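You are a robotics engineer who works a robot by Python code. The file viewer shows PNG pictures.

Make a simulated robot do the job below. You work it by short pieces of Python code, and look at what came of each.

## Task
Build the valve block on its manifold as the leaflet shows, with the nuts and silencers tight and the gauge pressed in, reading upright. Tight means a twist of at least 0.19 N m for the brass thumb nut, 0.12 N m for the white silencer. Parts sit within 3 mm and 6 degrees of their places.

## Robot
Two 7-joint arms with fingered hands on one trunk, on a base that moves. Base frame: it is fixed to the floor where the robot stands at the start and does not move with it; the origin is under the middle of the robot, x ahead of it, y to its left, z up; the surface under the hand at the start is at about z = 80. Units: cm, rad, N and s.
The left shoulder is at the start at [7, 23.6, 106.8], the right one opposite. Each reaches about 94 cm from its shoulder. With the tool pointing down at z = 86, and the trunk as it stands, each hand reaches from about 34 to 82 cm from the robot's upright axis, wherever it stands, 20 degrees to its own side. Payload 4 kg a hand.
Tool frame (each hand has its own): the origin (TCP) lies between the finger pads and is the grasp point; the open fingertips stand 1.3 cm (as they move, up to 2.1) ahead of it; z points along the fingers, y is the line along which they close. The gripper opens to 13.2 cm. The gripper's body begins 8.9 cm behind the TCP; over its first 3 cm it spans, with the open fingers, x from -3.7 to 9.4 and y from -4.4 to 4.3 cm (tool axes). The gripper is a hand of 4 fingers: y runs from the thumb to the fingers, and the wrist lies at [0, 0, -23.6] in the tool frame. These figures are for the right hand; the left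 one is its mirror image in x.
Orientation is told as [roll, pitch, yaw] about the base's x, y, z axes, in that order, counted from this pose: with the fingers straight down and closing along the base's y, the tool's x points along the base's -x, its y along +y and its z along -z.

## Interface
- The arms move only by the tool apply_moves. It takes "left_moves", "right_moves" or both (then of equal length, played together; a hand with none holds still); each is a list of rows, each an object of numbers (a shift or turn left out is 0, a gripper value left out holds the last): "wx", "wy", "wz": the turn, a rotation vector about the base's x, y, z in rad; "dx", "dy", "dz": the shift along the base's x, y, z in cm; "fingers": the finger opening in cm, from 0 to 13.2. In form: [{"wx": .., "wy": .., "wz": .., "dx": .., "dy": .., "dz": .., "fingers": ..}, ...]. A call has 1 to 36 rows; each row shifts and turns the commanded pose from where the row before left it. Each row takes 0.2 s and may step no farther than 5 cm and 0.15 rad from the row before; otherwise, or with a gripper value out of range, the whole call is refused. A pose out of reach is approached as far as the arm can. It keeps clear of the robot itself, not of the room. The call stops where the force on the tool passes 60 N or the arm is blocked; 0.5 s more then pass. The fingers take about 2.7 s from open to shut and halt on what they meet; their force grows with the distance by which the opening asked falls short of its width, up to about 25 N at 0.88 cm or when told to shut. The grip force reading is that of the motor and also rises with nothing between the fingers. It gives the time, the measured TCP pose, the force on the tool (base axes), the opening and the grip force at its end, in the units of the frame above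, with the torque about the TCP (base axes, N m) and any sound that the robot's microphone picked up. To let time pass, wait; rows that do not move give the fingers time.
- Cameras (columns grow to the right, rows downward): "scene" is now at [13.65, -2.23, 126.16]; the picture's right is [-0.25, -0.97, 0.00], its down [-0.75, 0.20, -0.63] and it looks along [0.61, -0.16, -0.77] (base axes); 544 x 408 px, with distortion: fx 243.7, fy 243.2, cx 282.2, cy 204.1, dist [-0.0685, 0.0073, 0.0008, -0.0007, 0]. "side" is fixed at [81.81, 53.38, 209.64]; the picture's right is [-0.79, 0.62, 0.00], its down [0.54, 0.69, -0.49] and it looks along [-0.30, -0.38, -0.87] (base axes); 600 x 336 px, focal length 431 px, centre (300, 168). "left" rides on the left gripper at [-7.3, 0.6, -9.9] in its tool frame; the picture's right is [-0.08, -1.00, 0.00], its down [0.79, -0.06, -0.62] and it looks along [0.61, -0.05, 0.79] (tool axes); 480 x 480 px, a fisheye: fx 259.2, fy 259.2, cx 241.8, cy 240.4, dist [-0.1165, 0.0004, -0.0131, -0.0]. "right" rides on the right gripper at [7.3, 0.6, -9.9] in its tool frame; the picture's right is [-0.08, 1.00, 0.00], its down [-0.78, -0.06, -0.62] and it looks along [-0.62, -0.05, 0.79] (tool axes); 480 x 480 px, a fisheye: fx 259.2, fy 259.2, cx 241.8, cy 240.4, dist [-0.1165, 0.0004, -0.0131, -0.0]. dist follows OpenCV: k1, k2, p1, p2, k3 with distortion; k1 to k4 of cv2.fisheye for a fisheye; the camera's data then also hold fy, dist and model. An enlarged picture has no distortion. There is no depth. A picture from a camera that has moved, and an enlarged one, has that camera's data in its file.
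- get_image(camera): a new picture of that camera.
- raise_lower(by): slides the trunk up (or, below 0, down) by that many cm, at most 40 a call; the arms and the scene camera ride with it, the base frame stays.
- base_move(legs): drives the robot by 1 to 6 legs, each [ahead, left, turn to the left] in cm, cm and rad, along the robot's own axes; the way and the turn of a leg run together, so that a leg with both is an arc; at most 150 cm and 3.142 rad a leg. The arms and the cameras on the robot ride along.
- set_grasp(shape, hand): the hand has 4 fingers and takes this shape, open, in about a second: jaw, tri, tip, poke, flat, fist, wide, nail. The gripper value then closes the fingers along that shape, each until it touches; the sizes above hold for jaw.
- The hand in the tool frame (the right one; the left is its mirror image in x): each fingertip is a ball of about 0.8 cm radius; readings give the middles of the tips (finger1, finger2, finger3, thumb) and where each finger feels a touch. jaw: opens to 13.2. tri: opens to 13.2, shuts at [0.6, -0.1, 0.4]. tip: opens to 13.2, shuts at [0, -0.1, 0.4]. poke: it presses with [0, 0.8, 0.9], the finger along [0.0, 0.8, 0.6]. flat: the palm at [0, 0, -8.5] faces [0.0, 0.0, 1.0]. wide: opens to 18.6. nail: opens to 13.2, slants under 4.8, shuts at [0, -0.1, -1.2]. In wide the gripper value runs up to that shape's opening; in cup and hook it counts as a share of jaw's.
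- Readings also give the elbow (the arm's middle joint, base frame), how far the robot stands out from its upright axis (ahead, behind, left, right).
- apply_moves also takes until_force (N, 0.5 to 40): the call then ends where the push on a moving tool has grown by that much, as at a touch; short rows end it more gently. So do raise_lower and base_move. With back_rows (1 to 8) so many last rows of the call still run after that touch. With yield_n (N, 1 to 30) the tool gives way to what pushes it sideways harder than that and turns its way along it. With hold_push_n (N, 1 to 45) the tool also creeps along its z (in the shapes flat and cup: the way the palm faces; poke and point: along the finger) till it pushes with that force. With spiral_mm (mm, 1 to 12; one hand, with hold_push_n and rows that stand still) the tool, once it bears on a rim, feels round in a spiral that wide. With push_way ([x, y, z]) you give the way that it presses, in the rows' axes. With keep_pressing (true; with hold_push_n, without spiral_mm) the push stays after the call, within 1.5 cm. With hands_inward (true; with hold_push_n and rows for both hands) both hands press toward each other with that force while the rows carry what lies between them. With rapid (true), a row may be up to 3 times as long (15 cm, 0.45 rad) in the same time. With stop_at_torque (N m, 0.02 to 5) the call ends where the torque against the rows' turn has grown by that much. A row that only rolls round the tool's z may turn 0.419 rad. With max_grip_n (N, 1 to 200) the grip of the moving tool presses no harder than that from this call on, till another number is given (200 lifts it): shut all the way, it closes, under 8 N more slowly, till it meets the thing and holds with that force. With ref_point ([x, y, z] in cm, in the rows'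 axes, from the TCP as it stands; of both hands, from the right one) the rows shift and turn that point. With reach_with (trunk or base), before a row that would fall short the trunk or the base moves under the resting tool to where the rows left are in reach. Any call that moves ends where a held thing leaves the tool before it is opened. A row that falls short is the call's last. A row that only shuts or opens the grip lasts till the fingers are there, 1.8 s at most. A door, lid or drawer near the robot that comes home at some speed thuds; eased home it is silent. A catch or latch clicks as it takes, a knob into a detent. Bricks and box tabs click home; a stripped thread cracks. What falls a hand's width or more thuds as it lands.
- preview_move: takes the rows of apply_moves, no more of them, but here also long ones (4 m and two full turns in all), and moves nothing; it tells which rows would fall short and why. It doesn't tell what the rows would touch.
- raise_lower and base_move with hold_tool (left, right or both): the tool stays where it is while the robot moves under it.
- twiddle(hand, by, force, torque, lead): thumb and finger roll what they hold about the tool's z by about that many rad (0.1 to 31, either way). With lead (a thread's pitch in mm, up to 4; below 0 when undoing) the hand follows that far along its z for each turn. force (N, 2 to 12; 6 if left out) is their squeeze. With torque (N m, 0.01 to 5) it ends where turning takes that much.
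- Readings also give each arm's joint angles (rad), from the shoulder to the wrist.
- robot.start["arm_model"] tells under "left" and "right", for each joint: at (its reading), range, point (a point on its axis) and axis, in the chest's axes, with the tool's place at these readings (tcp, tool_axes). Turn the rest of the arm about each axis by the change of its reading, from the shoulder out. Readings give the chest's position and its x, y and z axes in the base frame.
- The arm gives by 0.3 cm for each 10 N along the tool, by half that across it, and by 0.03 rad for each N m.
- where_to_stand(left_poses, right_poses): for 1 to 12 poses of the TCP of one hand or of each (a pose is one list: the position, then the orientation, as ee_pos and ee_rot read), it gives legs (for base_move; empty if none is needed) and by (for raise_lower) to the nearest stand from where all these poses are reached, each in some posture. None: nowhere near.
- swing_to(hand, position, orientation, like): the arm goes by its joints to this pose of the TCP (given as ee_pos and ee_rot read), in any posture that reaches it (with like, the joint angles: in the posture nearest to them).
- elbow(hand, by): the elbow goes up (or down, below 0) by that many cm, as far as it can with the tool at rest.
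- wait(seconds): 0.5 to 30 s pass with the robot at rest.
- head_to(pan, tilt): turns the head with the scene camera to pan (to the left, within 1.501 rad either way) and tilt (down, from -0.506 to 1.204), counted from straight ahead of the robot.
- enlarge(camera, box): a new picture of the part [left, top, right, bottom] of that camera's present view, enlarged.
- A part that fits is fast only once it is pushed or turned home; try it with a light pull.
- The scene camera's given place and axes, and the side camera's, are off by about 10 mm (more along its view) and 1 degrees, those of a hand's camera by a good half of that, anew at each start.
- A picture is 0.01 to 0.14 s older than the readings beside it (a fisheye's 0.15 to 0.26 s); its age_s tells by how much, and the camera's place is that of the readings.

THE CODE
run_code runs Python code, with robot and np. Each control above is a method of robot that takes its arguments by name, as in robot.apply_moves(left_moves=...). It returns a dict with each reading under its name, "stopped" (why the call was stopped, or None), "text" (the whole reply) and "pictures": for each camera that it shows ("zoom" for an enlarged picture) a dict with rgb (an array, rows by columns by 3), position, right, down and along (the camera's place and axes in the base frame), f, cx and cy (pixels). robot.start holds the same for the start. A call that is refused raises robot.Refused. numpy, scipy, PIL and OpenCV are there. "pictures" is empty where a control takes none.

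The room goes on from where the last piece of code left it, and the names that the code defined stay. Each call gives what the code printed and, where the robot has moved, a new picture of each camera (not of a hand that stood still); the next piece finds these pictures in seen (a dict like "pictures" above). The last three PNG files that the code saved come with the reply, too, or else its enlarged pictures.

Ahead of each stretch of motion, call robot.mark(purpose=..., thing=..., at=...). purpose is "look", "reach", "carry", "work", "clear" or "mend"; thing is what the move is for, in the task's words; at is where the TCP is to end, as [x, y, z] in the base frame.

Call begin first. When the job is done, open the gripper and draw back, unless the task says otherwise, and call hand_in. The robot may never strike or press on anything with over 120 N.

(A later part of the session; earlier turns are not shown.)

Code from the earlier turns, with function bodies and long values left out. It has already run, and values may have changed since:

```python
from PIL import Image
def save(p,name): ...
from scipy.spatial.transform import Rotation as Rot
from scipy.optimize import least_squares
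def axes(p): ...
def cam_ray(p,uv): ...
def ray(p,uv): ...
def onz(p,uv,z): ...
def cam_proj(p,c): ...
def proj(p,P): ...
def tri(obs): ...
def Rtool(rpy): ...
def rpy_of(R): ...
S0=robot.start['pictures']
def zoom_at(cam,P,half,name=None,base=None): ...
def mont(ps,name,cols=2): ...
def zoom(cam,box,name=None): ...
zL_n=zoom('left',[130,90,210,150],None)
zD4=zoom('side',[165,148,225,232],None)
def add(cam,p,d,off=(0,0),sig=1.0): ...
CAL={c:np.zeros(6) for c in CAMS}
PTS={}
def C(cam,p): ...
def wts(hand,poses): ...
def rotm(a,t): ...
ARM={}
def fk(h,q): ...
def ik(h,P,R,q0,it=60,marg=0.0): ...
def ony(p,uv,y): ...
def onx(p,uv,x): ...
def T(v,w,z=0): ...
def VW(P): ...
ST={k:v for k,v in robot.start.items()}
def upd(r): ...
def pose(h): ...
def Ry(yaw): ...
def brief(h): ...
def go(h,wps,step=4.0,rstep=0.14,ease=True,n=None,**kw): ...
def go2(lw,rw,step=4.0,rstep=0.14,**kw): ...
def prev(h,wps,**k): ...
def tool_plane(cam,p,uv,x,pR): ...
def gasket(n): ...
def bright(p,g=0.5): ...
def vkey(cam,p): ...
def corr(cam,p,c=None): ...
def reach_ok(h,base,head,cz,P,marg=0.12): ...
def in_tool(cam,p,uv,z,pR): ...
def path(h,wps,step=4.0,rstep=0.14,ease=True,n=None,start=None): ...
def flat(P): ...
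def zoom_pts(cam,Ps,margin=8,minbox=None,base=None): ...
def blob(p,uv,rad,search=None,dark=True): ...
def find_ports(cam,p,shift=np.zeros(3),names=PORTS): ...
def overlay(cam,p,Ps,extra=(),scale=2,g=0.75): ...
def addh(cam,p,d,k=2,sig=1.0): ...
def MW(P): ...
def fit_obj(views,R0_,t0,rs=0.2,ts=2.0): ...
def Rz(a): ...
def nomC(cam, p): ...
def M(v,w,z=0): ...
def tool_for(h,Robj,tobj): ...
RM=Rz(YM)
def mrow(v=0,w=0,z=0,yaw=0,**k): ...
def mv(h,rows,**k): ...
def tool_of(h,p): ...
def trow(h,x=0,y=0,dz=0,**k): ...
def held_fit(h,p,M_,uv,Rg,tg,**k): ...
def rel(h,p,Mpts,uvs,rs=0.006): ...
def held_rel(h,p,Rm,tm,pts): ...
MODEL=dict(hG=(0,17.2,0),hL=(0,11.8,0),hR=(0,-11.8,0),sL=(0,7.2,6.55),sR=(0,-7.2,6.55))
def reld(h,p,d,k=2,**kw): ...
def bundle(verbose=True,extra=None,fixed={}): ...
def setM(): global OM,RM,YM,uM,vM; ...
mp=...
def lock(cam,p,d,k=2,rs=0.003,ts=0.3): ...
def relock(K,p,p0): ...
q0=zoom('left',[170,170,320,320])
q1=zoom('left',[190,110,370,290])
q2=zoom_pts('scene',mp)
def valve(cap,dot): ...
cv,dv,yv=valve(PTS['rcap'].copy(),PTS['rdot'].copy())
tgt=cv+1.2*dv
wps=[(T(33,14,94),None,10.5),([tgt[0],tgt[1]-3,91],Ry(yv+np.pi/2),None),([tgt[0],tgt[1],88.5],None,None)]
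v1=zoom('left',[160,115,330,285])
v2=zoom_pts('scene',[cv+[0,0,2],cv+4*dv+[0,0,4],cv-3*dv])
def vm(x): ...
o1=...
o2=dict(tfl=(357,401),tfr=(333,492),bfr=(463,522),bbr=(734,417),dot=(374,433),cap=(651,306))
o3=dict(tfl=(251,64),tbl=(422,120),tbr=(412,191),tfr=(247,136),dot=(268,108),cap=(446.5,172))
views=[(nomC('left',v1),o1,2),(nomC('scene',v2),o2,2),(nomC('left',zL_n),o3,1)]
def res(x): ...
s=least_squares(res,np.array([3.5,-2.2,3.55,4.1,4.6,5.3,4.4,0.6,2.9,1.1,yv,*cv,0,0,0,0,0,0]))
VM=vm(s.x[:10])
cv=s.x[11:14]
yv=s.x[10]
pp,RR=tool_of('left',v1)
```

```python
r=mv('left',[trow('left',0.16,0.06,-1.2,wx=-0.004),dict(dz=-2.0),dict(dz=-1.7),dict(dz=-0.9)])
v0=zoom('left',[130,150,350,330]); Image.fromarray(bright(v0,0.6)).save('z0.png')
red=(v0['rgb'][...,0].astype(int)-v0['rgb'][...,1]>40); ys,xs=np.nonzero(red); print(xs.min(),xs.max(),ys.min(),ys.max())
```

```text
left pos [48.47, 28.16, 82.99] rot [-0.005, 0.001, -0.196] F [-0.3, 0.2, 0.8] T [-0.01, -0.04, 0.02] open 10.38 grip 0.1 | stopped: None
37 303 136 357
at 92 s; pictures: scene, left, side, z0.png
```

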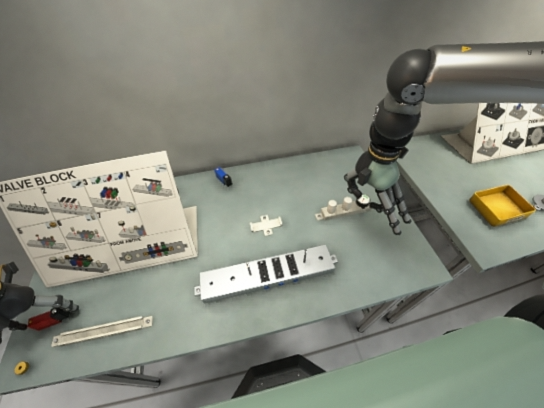

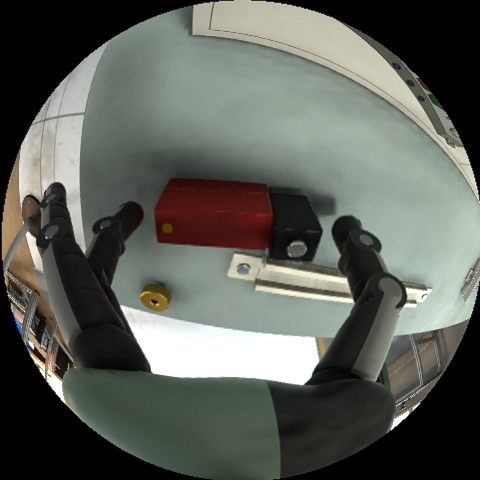

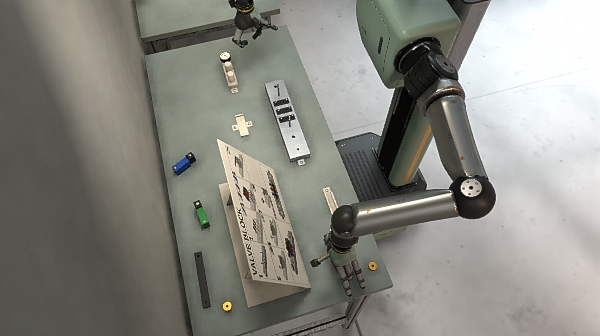

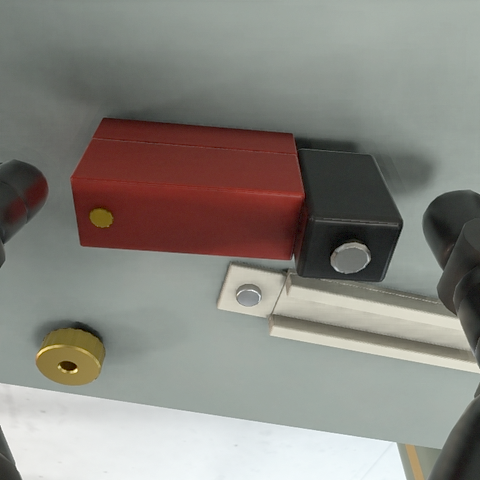

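```python
def vfit(Cc,o,R0_,t0,k=1,**kw):
    return fit_obj([(Cc,[VM[n] for n in o],np.array(list(o.values()))/k)],R0_,t0,**kw)
R,t,e=vfit(nomC('left',v0),dict(tfl=(71,178),tfr=(80,246),tbl=(305,195),tbr=(293,260),bfl=(103,118),bbl=(293,133),dot=(101,217),cap=(351,259)),Rz(yv),cv,rs=0.01)
pp,RR=tool_of('left',v0); c=RR.T@(t+R@[1.2,0,2.5]-pp); print(e,c)
if np.abs(c[:2]).max()>0.12: r=mv('left',[trow('left',c[0],c[1])])
r=mv('left',[dict(fingers=0),{},{}],max_grip_n=15); print(ST['left_fingertips'],ST.get('left_touch'))
robot.mark(purpose='carry',thing='red valve',at=[28.2,-26.2,86.2])
r=mv('left',[dict(dz=0.6),dict(dz=1.2),dict(dz=1.8),dict(dz=2.0),dict(dz=1.4),{},{}]); print(ST['left_fingertips'],ST.get('left_mean force'))
v0=zoom('left',[140,160,340,310]); Image.fromarray(bright(v0,0.6)).resize((960,960),Image.BICUBIC).save('z1.png')
```

```text
0.4772654601366676 [0.003 0.107 0.785]
left pos [48.36, 28.14, 82.88] rot [-0.004, 0.003, -0.194] F [-0.6, 0.8, 0.6] T [0.05, -0.01, 0.01] open 7.44 grip 15.1 | stopped: None
[[-2.29, 8.42, 0.02], [-0.02, 4.31, 0.52], [2.26, 8.44, 0.03], [-0.04, -5.05, 0.36]] [None, [0.03, 3.84, 0.58], None, [0.0, -4.27, 0.38]]
left pos [48.23, 28.15, 89.96] rot [-0.005, 0.007, -0.193] F [0.0, 0.0, -0.7] T [0.01, -0.03, -0.01] open 8.38 grip 15.4 | stopped: None
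[[-2.28, 7.76, 0.28], [-0.02, 4.31, 0.52], [2.33, 7.81, 0.46], [-0.02, -5.08, 0.4]] [-0.02, -0.22, -0.84]
at 96 s; pictures: scene, left, side, z1.png
```

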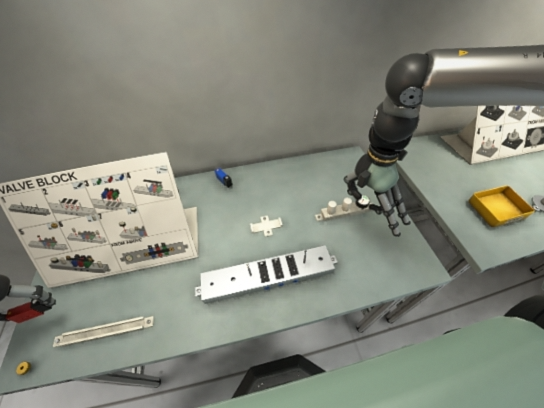

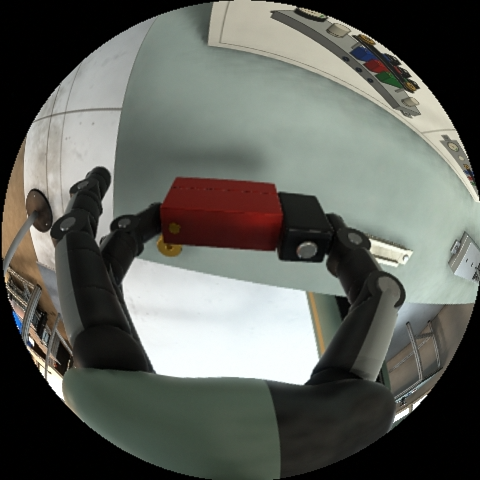

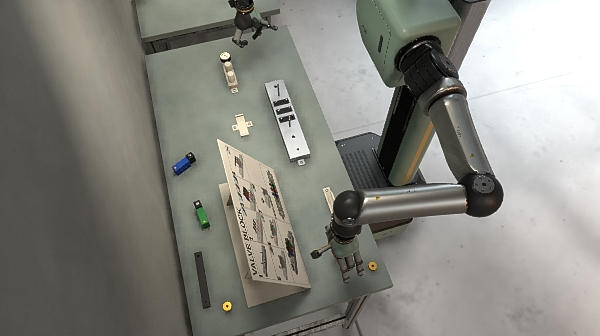

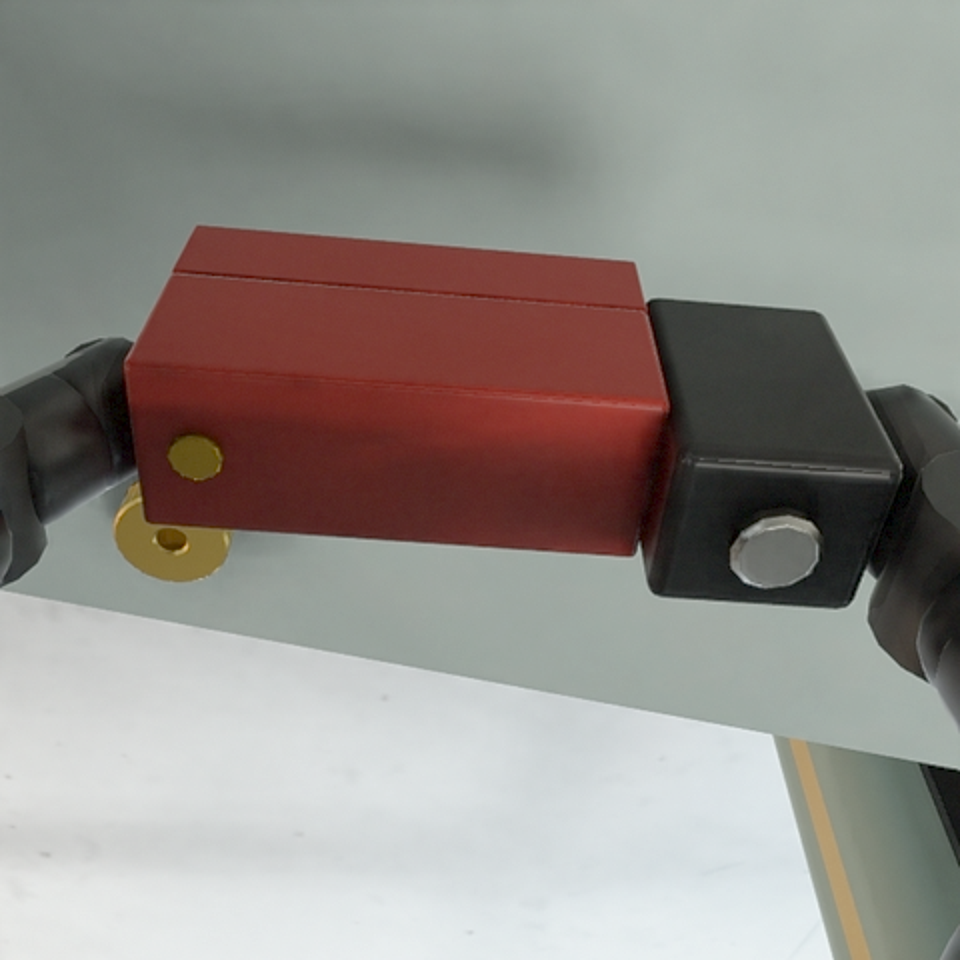

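```python
def held_valve(h,p,o,k=2):
    pp,RR=tool_of(h,p); R0_=RR@HELD_GUESS
    return held_fit(h,p,[VM[n] for n in o],np.array(list(o.values()))/k,R0_,pp+RR@[0,0,3.2]-R0_@[1.2,0,0])
HELD_GUESS=Ry(0).T@Rz(-np.pi/2)   # finger on the front face
ov=dict(tfl=(126,361),tfr=(145,522),tbl=(670,409),tbr=(635,556),bfl=(196,225),bbl=(636,262),dot=(195,457),cap=(776,554))
held_valve('left',v0,ov)
P,R=tool_for('left',RM,M(0,0,2.3)); print(P,rpy_of(R),MW(P))
p0=pose('left')[0]
wps=[(T(34,30,95),np.array([0,0,0.4]),None),(P+T(0,3,7.5),R,None),(P+[0,0,5.5],None,None),(P,None,None)]
prev('left',wps+[(P-[0,0,2.2],None,None)])
r=go('left',wps); print(ST['left_joint angles'])
q1=zoom('left',[110,70,370,330]); Image.fromarray(overlay('left',q1,[M(*MODEL[n]) for n in MODEL],g=0.6)).save('z1.png')
q2=zoom_pts('scene',mp); Image.fromarray(overlay('scene',q2,[],g=0.6)).save('z2.png')
```

```text
left rms 0.73 in tool [-0.172  0.895  3.057] rpy base [-0.004 -0.001 -1.77 ] tool rpy [-0.003  0.007 -0.195]
[ 27.9   -26.233  88.256] [-0.001  0.003  1.203] [ 0.891 -0.16   5.359]
every row is in reach
left fingertips at the last pose, as now bent (base frame): [[21.7, -21.2, 85.7], [24.0, -24.6, 85.5], [19.9, -25.5, 85.6], [32.8, -28.0, 85.6]]
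left pos [27.95, -26.12, 88.29] rot [-0.001, -0.005, 1.204] F [-0.6, -0.3, -1.3] T [0.0, -0.01, -0.01] open 8.37 grip 15.1 | stopped: None
[1.869, -0.026, -1.97, 1.822, -1.11, 0.19, 0.272]
at 101 s; pictures: scene, left, side, z1.png, z2.png
```

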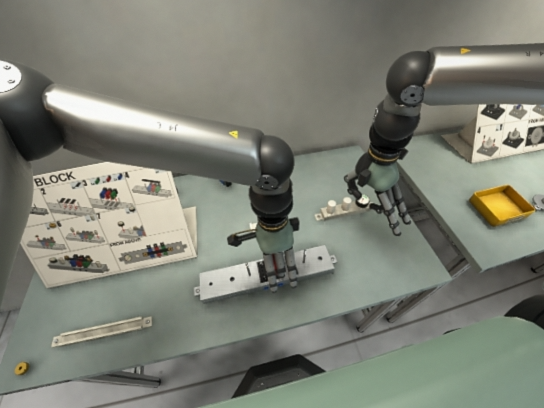

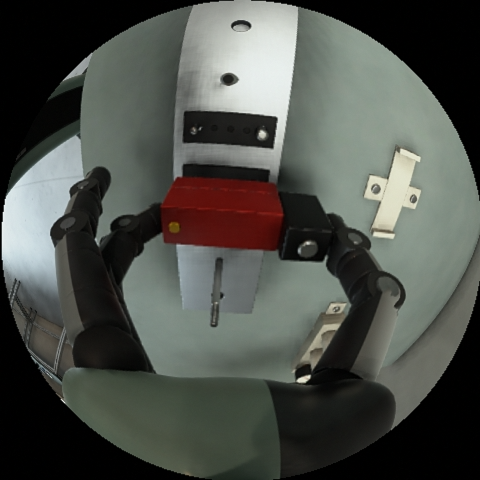

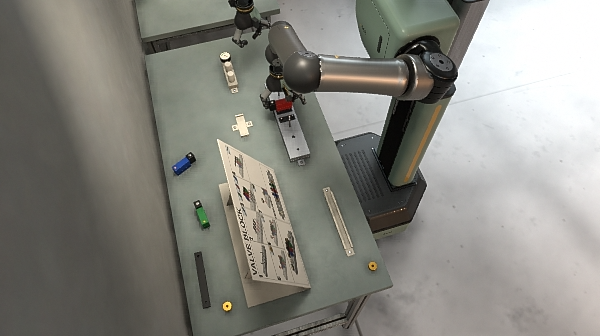

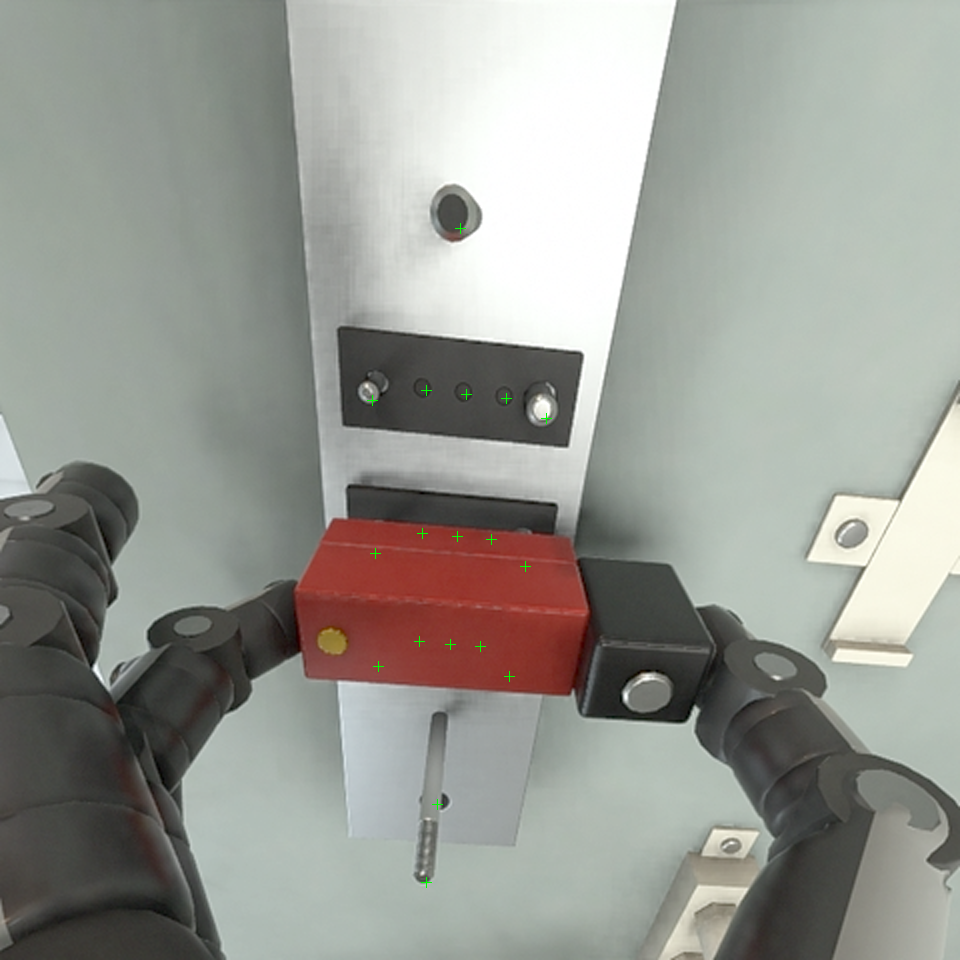

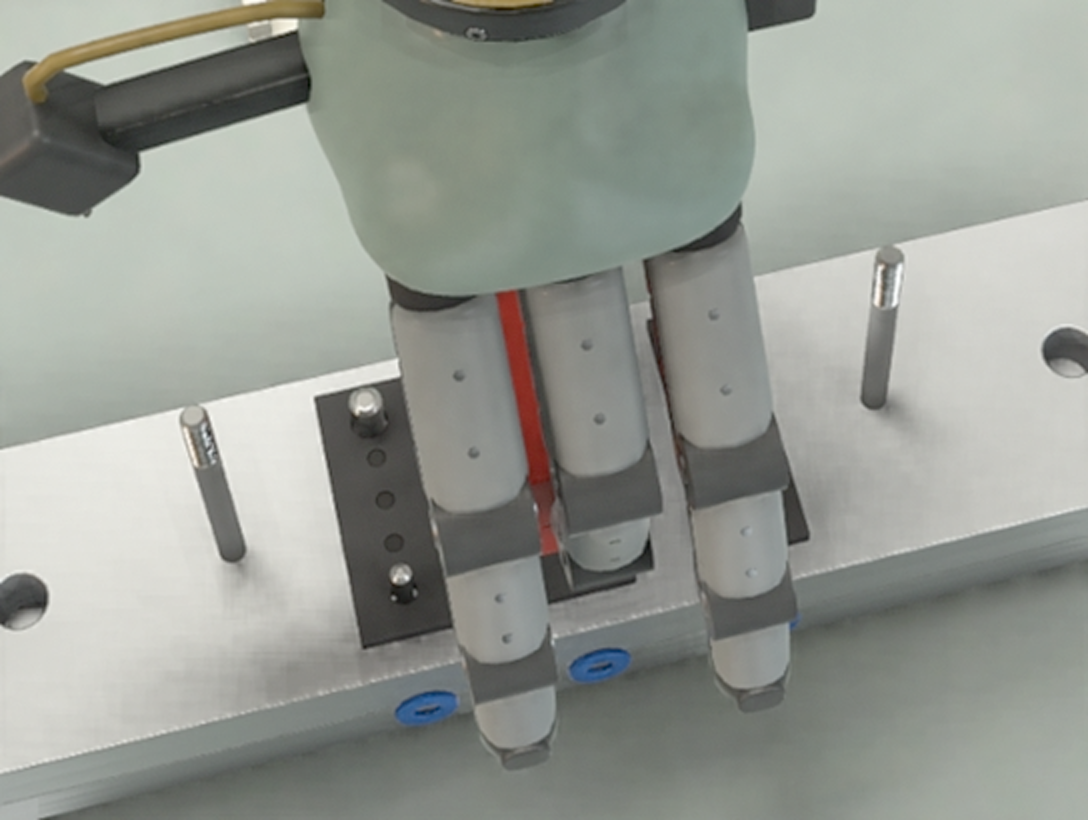

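```python
for n in ('cFL','cNL','cNR','cFR','sL','sR','B1','S1','hG','hL','hR'): print(n,MW(PTS[n]))
MODEL.update(cFL=(3.55,20.0,0),cNL=(-3.55,20.0,0),cNR=(-3.55,-14.5,0),cFR=(3.55,-14.5,0))
d=dict(sL=(452.5,213),S1=(367,392),B1=(542,410),sR=(424,877),cNR=(350,837),cFR=(515,846),hR=(435,802))
Kl=lock('left',q1,d)
v0=zoom('left',[140,160,340,310]); Image.fromarray(bright(v0,0.6)).resize((960,960),Image.BICUBIC).save('z1.png')
R,t,e=vfit(Kl,dict(tfl=(296,589),tfr=(306,678),tbl=(589,613),tbr=(573,694),bfl=(333,519),bbl=(572,537),dot=(332,641),cap=(648,693)),np.eye(3),np.array([0,0,2.3]),k=2)
print(e,t,Rot.from_matrix(R).as_euler('xyz'),t+R@[2,0,0],t+R@[-2,0,0])
R,t,e=vfit(relock(Kl,v0,q1),ov,np.eye(3),np.array([0,0,2.3]),k=2)
print(e,t,Rot.from_matrix(R).as_euler('xyz'),t+R@[2,0,0],t+R@[-2,0,0])
```

```text
cFL [ 3.543 19.969 -0.003]
cNL [-3.529 19.98  -0.   ]
cNR [ -3.555 -14.473   0.   ]
cFR [  3.521 -14.461  -0.001]
sL [-0.009  7.213  6.54 ]
sR [-0.02  -7.169  6.575]
B1 [1.995 3.812 1.458]
S1 [-1.975  3.8    1.432]
hG [ 0.002 17.196  0.003]
hL [-0.016 11.784  0.003]
hR [  0.002 -11.812  -0.   ]
left lock rms 0.27 [-0.    -0.001 -0.001  0.104 -0.146  0.051]
0.44094466184893083 [0.156 0.032 2.348] [-0.012 -0.005  0.012] [2.156 0.055 2.357] [-1.843  0.009  2.339]
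0.726843485320253 [0.102 0.023 2.328] [0.005 0.002 0.   ] [2.102 0.024 2.323] [-1.898  0.023  2.333]
at 101 s; pictures: z1.png
```

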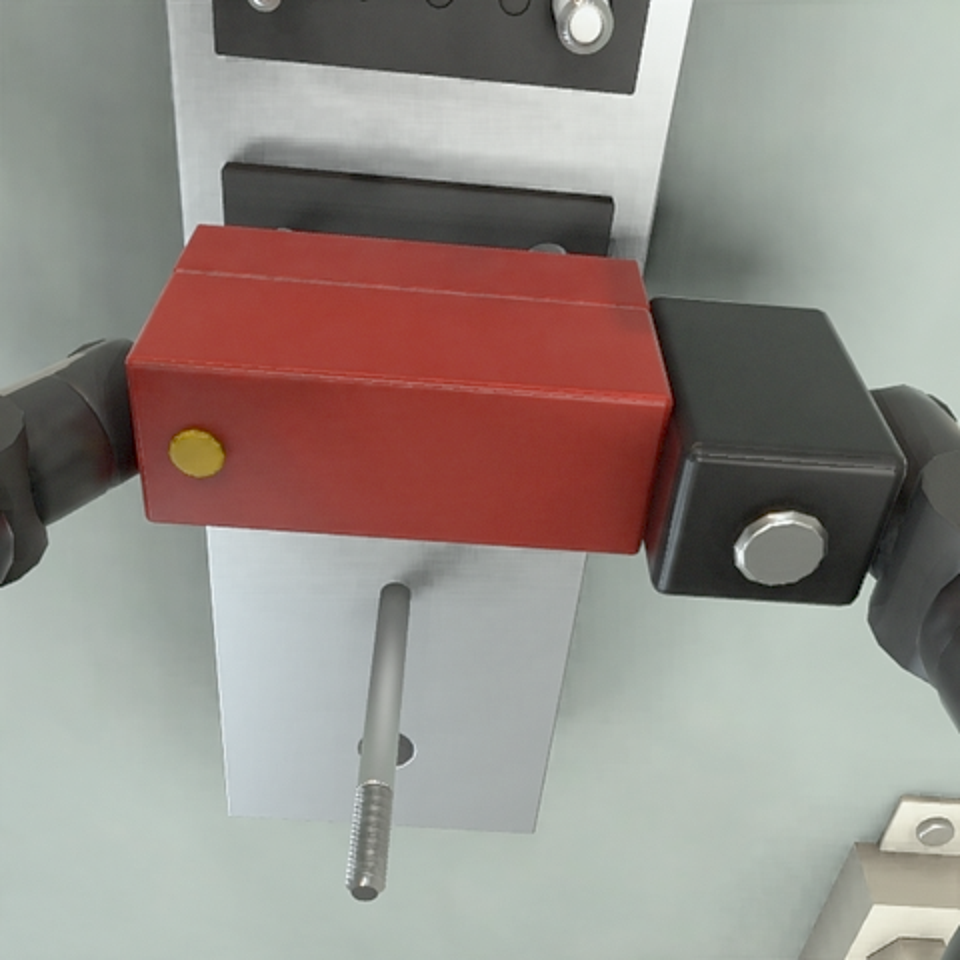

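```python
ov=dict(tfl=(127,360),tfr=(146,520),tbl=(673,405),tbr=(639,554),bfl=(198,224),bbl=(639,260),dot=(197,453),cap=(779,551))
R,t,e=vfit(relock(Kl,v0,q1),ov,np.eye(3),np.array([0,0,2.3]),k=2)
eul=Rot.from_matrix(R).as_euler('xyz'); print(e,t,eul,t+R@[2,0,0],t+R@[-2,0,0])
r=mv('left',[mrow(-t[0],-t[1],-0.25,-eul[2]),mrow(z=-0.25),mrow(z=-0.2),mrow(z=-0.2),mrow(z=-0.2),mrow(z=-0.2),{},{}],until_force=6)
print(ST.get('left_mean force'))
q1=zoom('left',[110,70,370,330]); Image.fromarray(overlay('left',q1,[],g=0.6)).save('z1.png')
```

```text
0.7264923564275532 [0.137 0.054 2.341] [ 0.001 -0.002  0.005] [2.137 0.064 2.344] [-1.863  0.044  2.337]
left pos [27.78, -26.17, 87.33] rot [-0.001, -0.007, 1.204] F [0.6, 1.0, 0.7] T [0.02, -0.03, -0.01] open 8.38 grip 15.2 | stopped: stopped in row 7 (left hand): the force on the tool changed by as much as was asked; the commanded pose now lies on the row's line, as far along as the tool got
[-0.02, -0.22, -0.84]
at 103 s; pictures: scene, left, side, z1.png
```

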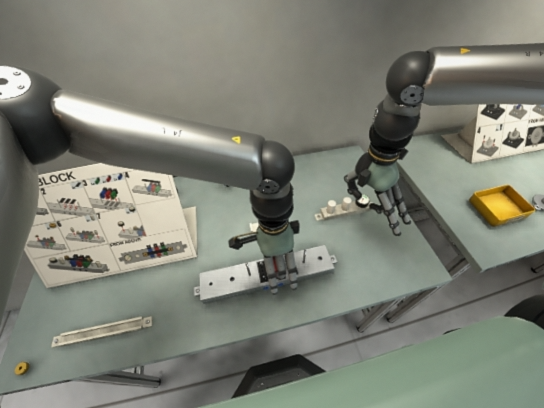

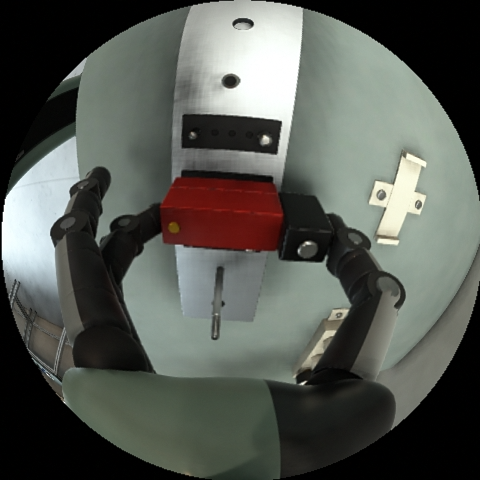

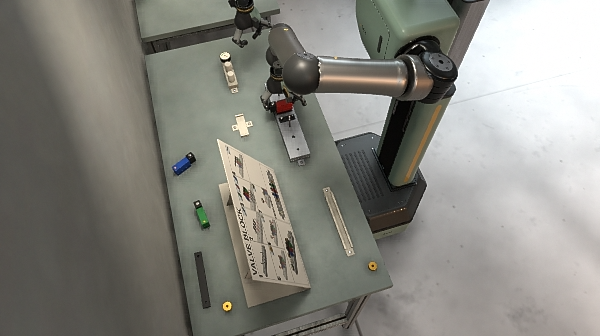

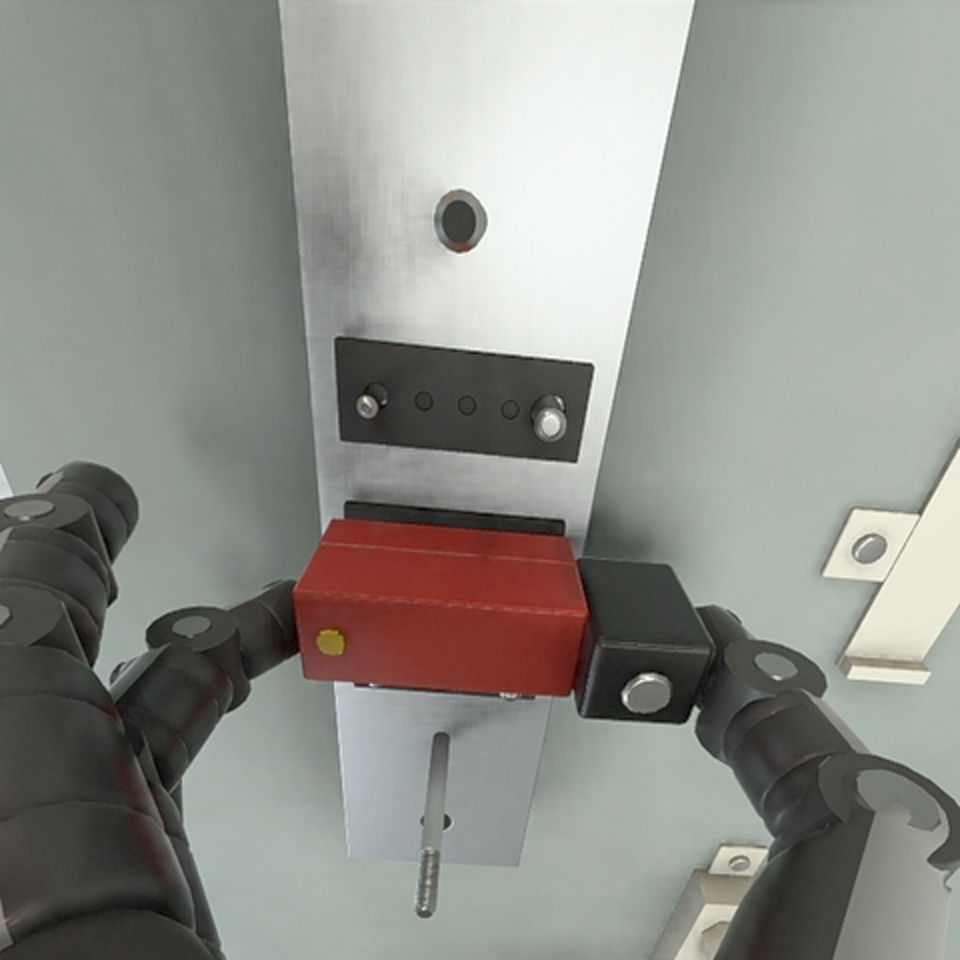

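```python
d=dict(sL=(458,221),S1=(365,407),B1=(550.5,425),sR=(424,912),cNR=(346,857),cFR=(519,866),hR=(436,821))
Kl=lock('left',q1,d)
v0=zoom('left',[140,160,340,310]); Image.fromarray(bright(v0,0.6)).resize((960,960),Image.BICUBIC).save('z1.png')
R,t,e=vfit(Kl,dict(tfl=(294,590),tfr=(304,679),tbl=(588,614),tbr=(572,696),bfl=(332,519),bbl=(571,537),dot=(329.5,642),cap=(647,694)),np.eye(3),np.array([0,0,1.4]),k=2)
print(e,t,Rot.from_matrix(R).as_euler('xyz'),t+R@[2,0,0],t+R@[-2,0,0])
```

```text
left lock rms 0.48 [-0.002  0.    -0.     0.093 -0.031  0.049]
0.43694969126816147 [0.026 0.112 1.429] [-0.01  -0.008  0.014] [2.026 0.14  1.445] [-1.973  0.084  1.414]
at 103 s; pictures: z1.png
```

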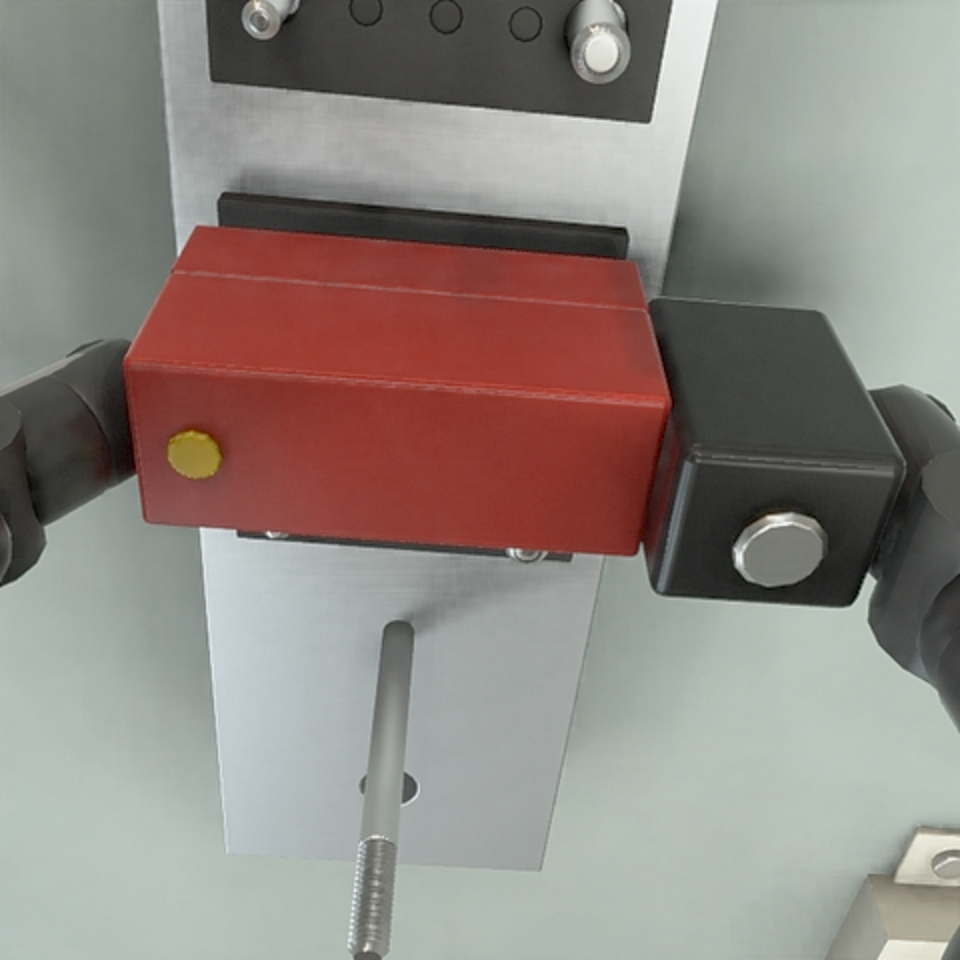

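```python
r=mv('left',[mrow(-0.02,-0.14,0.03,-0.008),{},mrow(z=-0.1),mrow(z=-0.12),mrow(z=-0.12),mrow(z=-0.12),{},{}],until_force=8)
print(ST.get('left_mean force'))
q1=zoom('left',[110,70,370,330]); Image.fromarray(overlay('left',q1,[],g=0.6)).save('z1.png')
```

```text
left pos [27.88, -26.26, 86.78] rot [0.002, -0.007, 1.194] F [0.0, 0.0, -1.5] T [-0.03, -0.02, 0.02] open 8.39 grip 15.4 | stopped: None
[-0.71, -0.11, -1.34]
at 105 s; pictures: scene, left, side, z1.png
```

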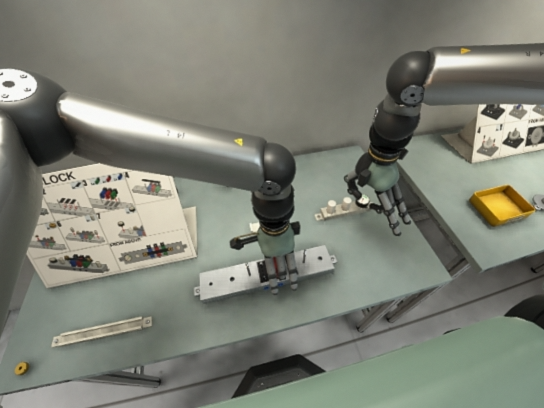

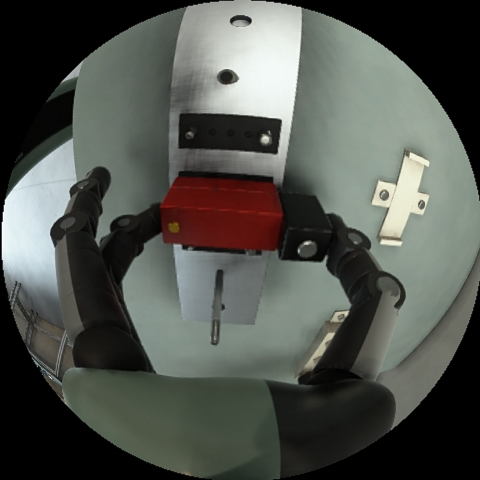

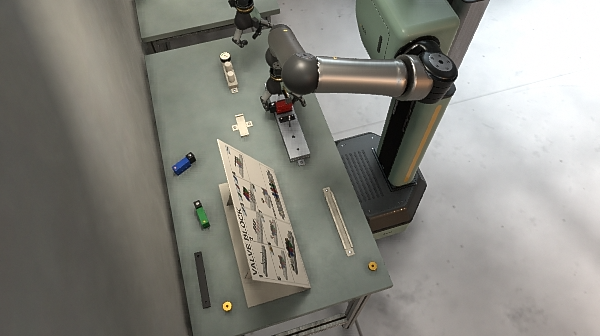

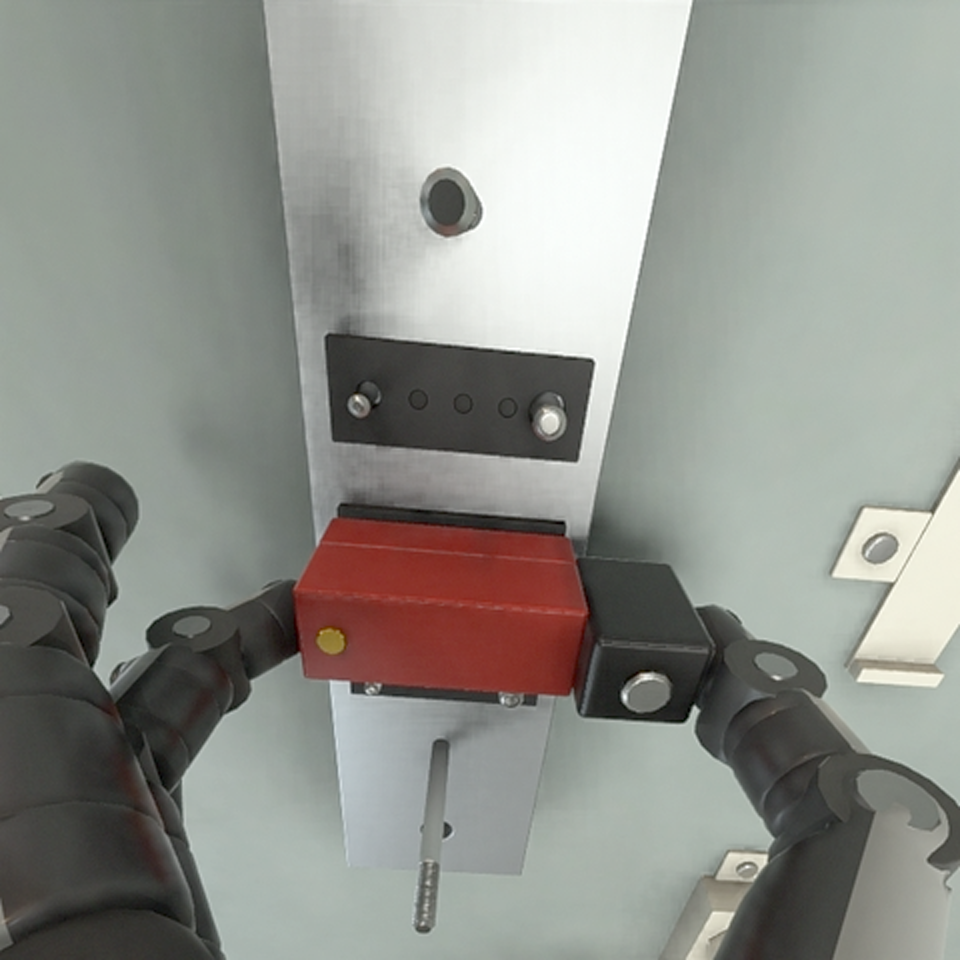

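```python
r=mv('left',[mrow(-0.02,0,-0.2),mrow(z=-0.2),mrow(z=-0.2),mrow(z=-0.15),mrow(z=-0.15),mrow(z=-0.15),{},{}],until_force=7)
q1=zoom('left',[110,70,370,330]); Image.fromarray(overlay('left',q1,[],g=0.6)).save('z1.png')
```

```text
left pos [27.8, -26.28, 86.23] rot [0.002, -0.007, 1.194] F [0.1, 0.0, 0.8] T [0.01, 0.02, 0.0] open 8.39 grip 15.6 | stopped: stopped in row 6 (left hand): the force on the tool changed by as much as was asked; the commanded pose now lies on the row's line, as far along as the tool got
at 107 s; pictures: scene, left, side, z1.png
```

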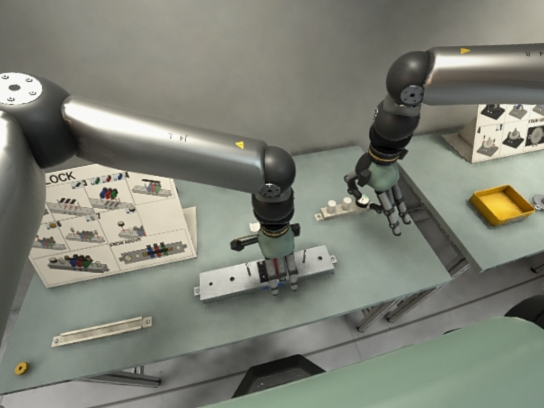

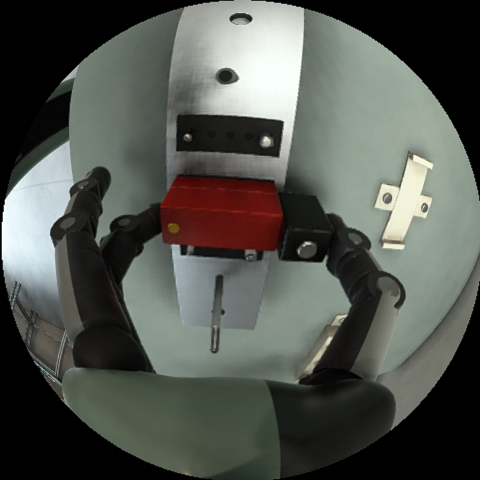

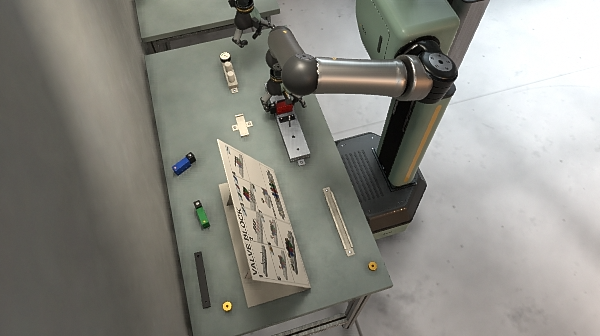

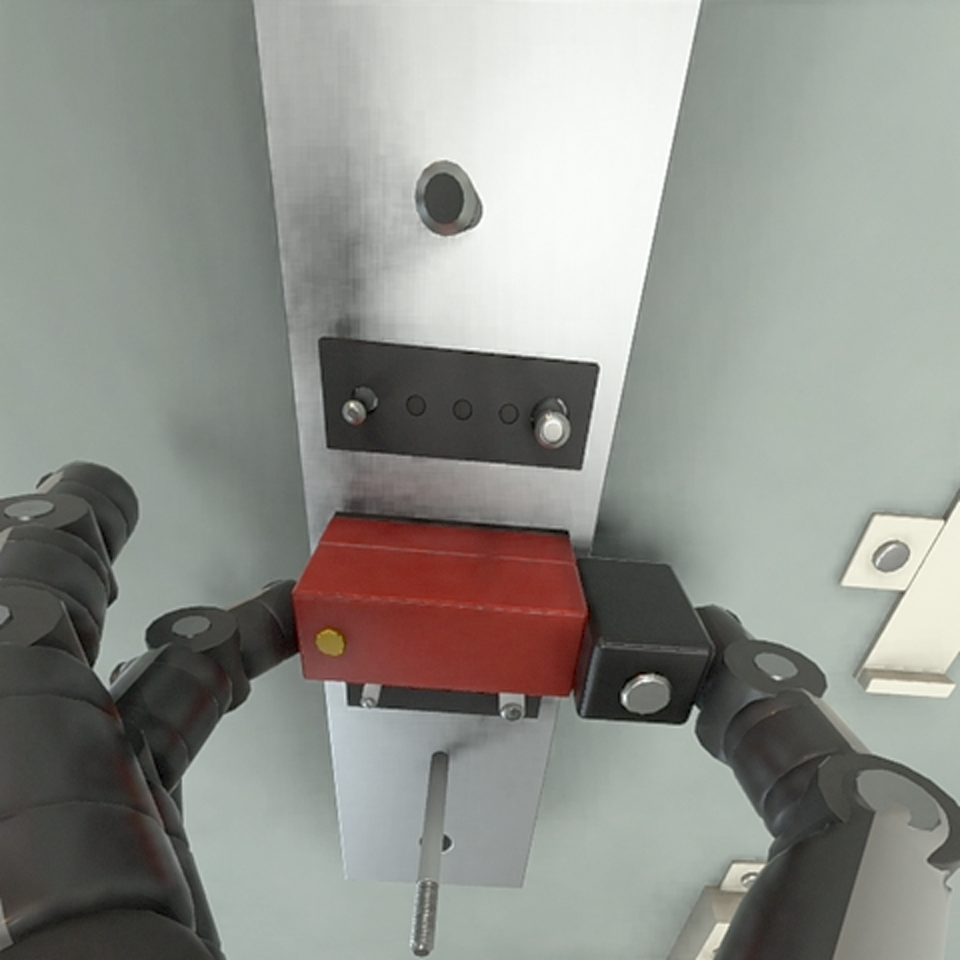

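```python
robot.mark(purpose='clear',thing='red valve',at=[27.8,-26.3,94])
r=mv('left',[dict(fingers=10.5),dict(dz=0.8),dict(dz=2.0),dict(dz=2.6),dict(dz=2.4),dict(dz=1.2)])
q2=zoom_pts('scene',mp); Image.fromarray(overlay('scene',q2,[],g=0.6)).save('z2.png')
sc=C('scene',S0['scene'])
print('wall',[VW(onz(sc,uv,0)) for uv in [(2,243),(50,232),(95,222)]])
print('wall2',[VW(onz(C('scene',v2),np.array(uv)/2,0)) for uv in [(10,358),(260,300)]])
sd=C('side',S0['side']); rt=C('right',S0['right'])
LT0=tri([(sc,(296,81)),(sd,(216,138)),(rt,(308,358))])[0]; LT1=tri([(sc,(101,77)),(sd,(252,279))])[0]; print('leaf top',VW(LT0),VW(LT1))
print('blue',PTS['bcap'],PTS['bdot'])
gcap=onz(C('side',zD4),(309,222),84.6); gdot=onz(C('side',zD4),(337,293),83.55); print(gcap,gdot,VW(gcap),VW(gdot))
def segdist(a,b,c,d):
    s=np.linspace(0,1,60)[:,None]; A=a+(b-a)*s; u=(d-c); t=np.clip((A-c)@u/(u@u),0,1)[:,None]; return np.linalg.norm(A-(c+u*t),axis=1).min()
def arm_pts(h,q,chest,head):
    p,R,pts,axs=fk(h,q); Rb=Rz(head); return np.vstack([pts,p])@Rb.T+chest
def clearance(h,q,chest,head):
    X=arm_pts(h,q,chest,head)
    return min(segdist(X[i],X[i+1],LT0,LT1) for i in (2,3,4,5,6))-4.5
def family(h,P,yaw,chest,head):
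    out=[]
    Rb=Rz(head)
    for q3 in np.linspace(-2.5,-1.2,14):
        q0=np.array([2.0,0.3,q3,1.4,-1.0,0.3,0.0]); lo,hi=ARM[h]['lo'].copy(),ARM[h]['hi'].copy()
        ARM[h]['lo'][2]=q3-1e-4; ARM[h]['hi'][2]=q3+1e-4
        q,ok=ik(h,Rb.T@(P-chest),Rb.T@Ry(yaw),q0,it=50); ARM[h]['lo'],ARM[h]['hi']=lo,hi
        if ok: out.append((round(q3,1),round(clearance(h,q,chest,head),1),round(q[4],2)))
    return out
cg,dg,yg=valve(gcap.copy(),gdot.copy()); cb,db,yb=valve(PTS['bcap'].copy(),PTS['bdot'].copy())
Pg=cg+1.2*dg+[0,0,2.9]; Pb=cb+1.2*db+[0,0,2.9]; print(Pg,yg,Pb,yb)
for a,b,cz in [(18,9,122.7),(18,9,132),(21,9,122.7),(21,9,132)]:
    ch=T(-5.1+a,-7.4+b,cz)
    print(a,b,cz,'\n  L',[tuple(map(float,x)) for x in family('left',Pg,yg+np.pi/2,ch,-0.378)],'\n  R',[tuple(map(float,x)) for x in family('right',Pb,1.66,ch,-0.378)])
```

```text
left pos [27.71, -26.29, 95.19] rot [0.002, -0.007, 1.194] F [0.3, -0.4, 0.0] T [-0.02, 0.02, -0.03] open 10.72 grip 0.1 | stopped: None
wall [array([ 59.262, 197.81 ,  -0.   ]), array([ 72.228, 168.421,   0.   ]), array([ 84.154, 140.952,   0.   ])]
wall2 [array([ 80.954, 150.906,   0.   ]), array([ 81.04 , 138.114,   0.   ])]
leaf top [ 59.789   7.032 106.453] [ 59.698  48.907 106.415]
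blue [ 64.059 -29.898  84.527] [ 70.352 -29.332  83.542]
[ 71.547 -12.92   84.6  ] [72.973 -6.889 83.55 ] [71.326 14.087 84.6  ] [70.453 20.221 83.55 ]
[ 72.19  -10.198  82.85 ] -1.8029800079402494 [ 66.965 -29.636  82.85 ] -3.05188837544717
18 9 122.7 
  L [(-2.5, 6.0, -0.74), (-2.4, 6.1, -0.84), (-2.3, 6.3, -0.94), (-2.2, 6.4, -1.03), (-2.1, 6.5, -1.11), (-2.0, 6.6, -1.19), (-1.9, 6.6, -1.26), (-1.8, 6.7, -1.33), (-1.7, 6.1, -1.39), (-1.6, 5.4, -1.45)] 
  R [(-2.5, 10.6, -0.7), (-2.4, 10.8, -0.82), (-2.3, 11.0, -0.93), (-2.2, 11.3, -1.03), (-2.1, 11.6, -1.12), (-2.0, 11.9, -1.2), (-1.9, 12.1, -1.28), (-1.8, 12.3, -1.34), (-1.7, 12.3, -1.4), (-1.6, 12.3, -1.46)]
18 9 132 
  L [(-2.5, 6.3, -0.69), (-2.4, 6.4, -0.79), (-2.3, 6.5, -0.87), (-2.2, 6.6, -0.95), (-2.1, 6.6, -1.03), (-2.0, 6.7, -1.09), (-1.9, 6.7, -1.16), (-1.8, 6.7, -1.21), (-1.7, 6.7, -1.27), (-1.6, 6.7, -1.32), (-1.5, 6.4, -1.37), (-1.4, 5.7, -1.41), (-1.3, 5.0, -1.45)] 
  R [(-2.5, 11.0, -0.72), (-2.4, 11.2, -0.82), (-2.3, 11.4, -0.91), (-2.2, 11.7, -0.99), (-2.1, 12.0, -1.07), (-2.0, 12.1, -1.13), (-1.9, 12.3, -1.19), (-1.8, 12.3, -1.24), (-1.7, 12.3, -1.29), (-1.6, 12.3, -1.32), (-1.5, 12.3, -1.36), (-1.4, 12.3, -1.39), (-1.3, 12.3, -1.41), (-1.2, 12.3, -1.44)]
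21 9 122.7 
  L [(-2.5, 6.2, -0.73), (-2.4, 6.3, -0.83), (-2.3, 6.4, -0.93), (-2.2, 6.5, -1.02), (-2.1, 6.6, -1.11), (-2.0, 6.6, -1.19), (-1.9, 6.7, -1.26), (-1.8, 6.7, -1.33), (-1.7, 6.4, -1.39), (-1.6, 5.6, -1.46)] 
  R [(-2.5, 11.1, -0.67), (-2.4, 11.2, -0.79), (-2.3, 11.4, -0.9), (-2.2, 11.6, -1.0), (-2.1, 11.9, -1.1), (-2.0, 12.1, -1.18), (-1.9, 12.2, -1.26), (-1.8, 12.3, -1.33), (-1.7, 12.3, -1.4), (-1.6, 12.3, -1.47)]
21 9 132 
  L [(-2.5, 6.4, -0.69), (-2.4, 6.5, -0.78), (-2.3, 6.6, -0.87), (-2.2, 6.6, -0.95), (-2.1, 6.7, -1.02), (-2.0, 6.7, -1.09), (-1.9, 6.7, -1.16), (-1.8, 6.7, -1.22), (-1.7, 6.7, -1.27), (-1.6, 6.7, -1.33), (-1.5, 6.5, -1.38), (-1.4, 5.7, -1.43)] 
  R [(-2.5, 11.5, -0.68), (-2.4, 11.6, -0.79), (-2.3, 11.8, -0.88), (-2.2, 12.0, -0.97), (-2.1, 12.1, -1.05), (-2.0, 12.3, -1.12), (-1.9, 12.3, -1.18), (-1.8, 12.3, -1.24), (-1.7, 12.3, -1.29), (-1.6, 12.3, -1.34), (-1.5, 12.3, -1.39), (-1.4, 12.3, -1.43), (-1.3, 12.3, -1.46)]
at 109 s; pictures: scene, left, side, z2.png
```

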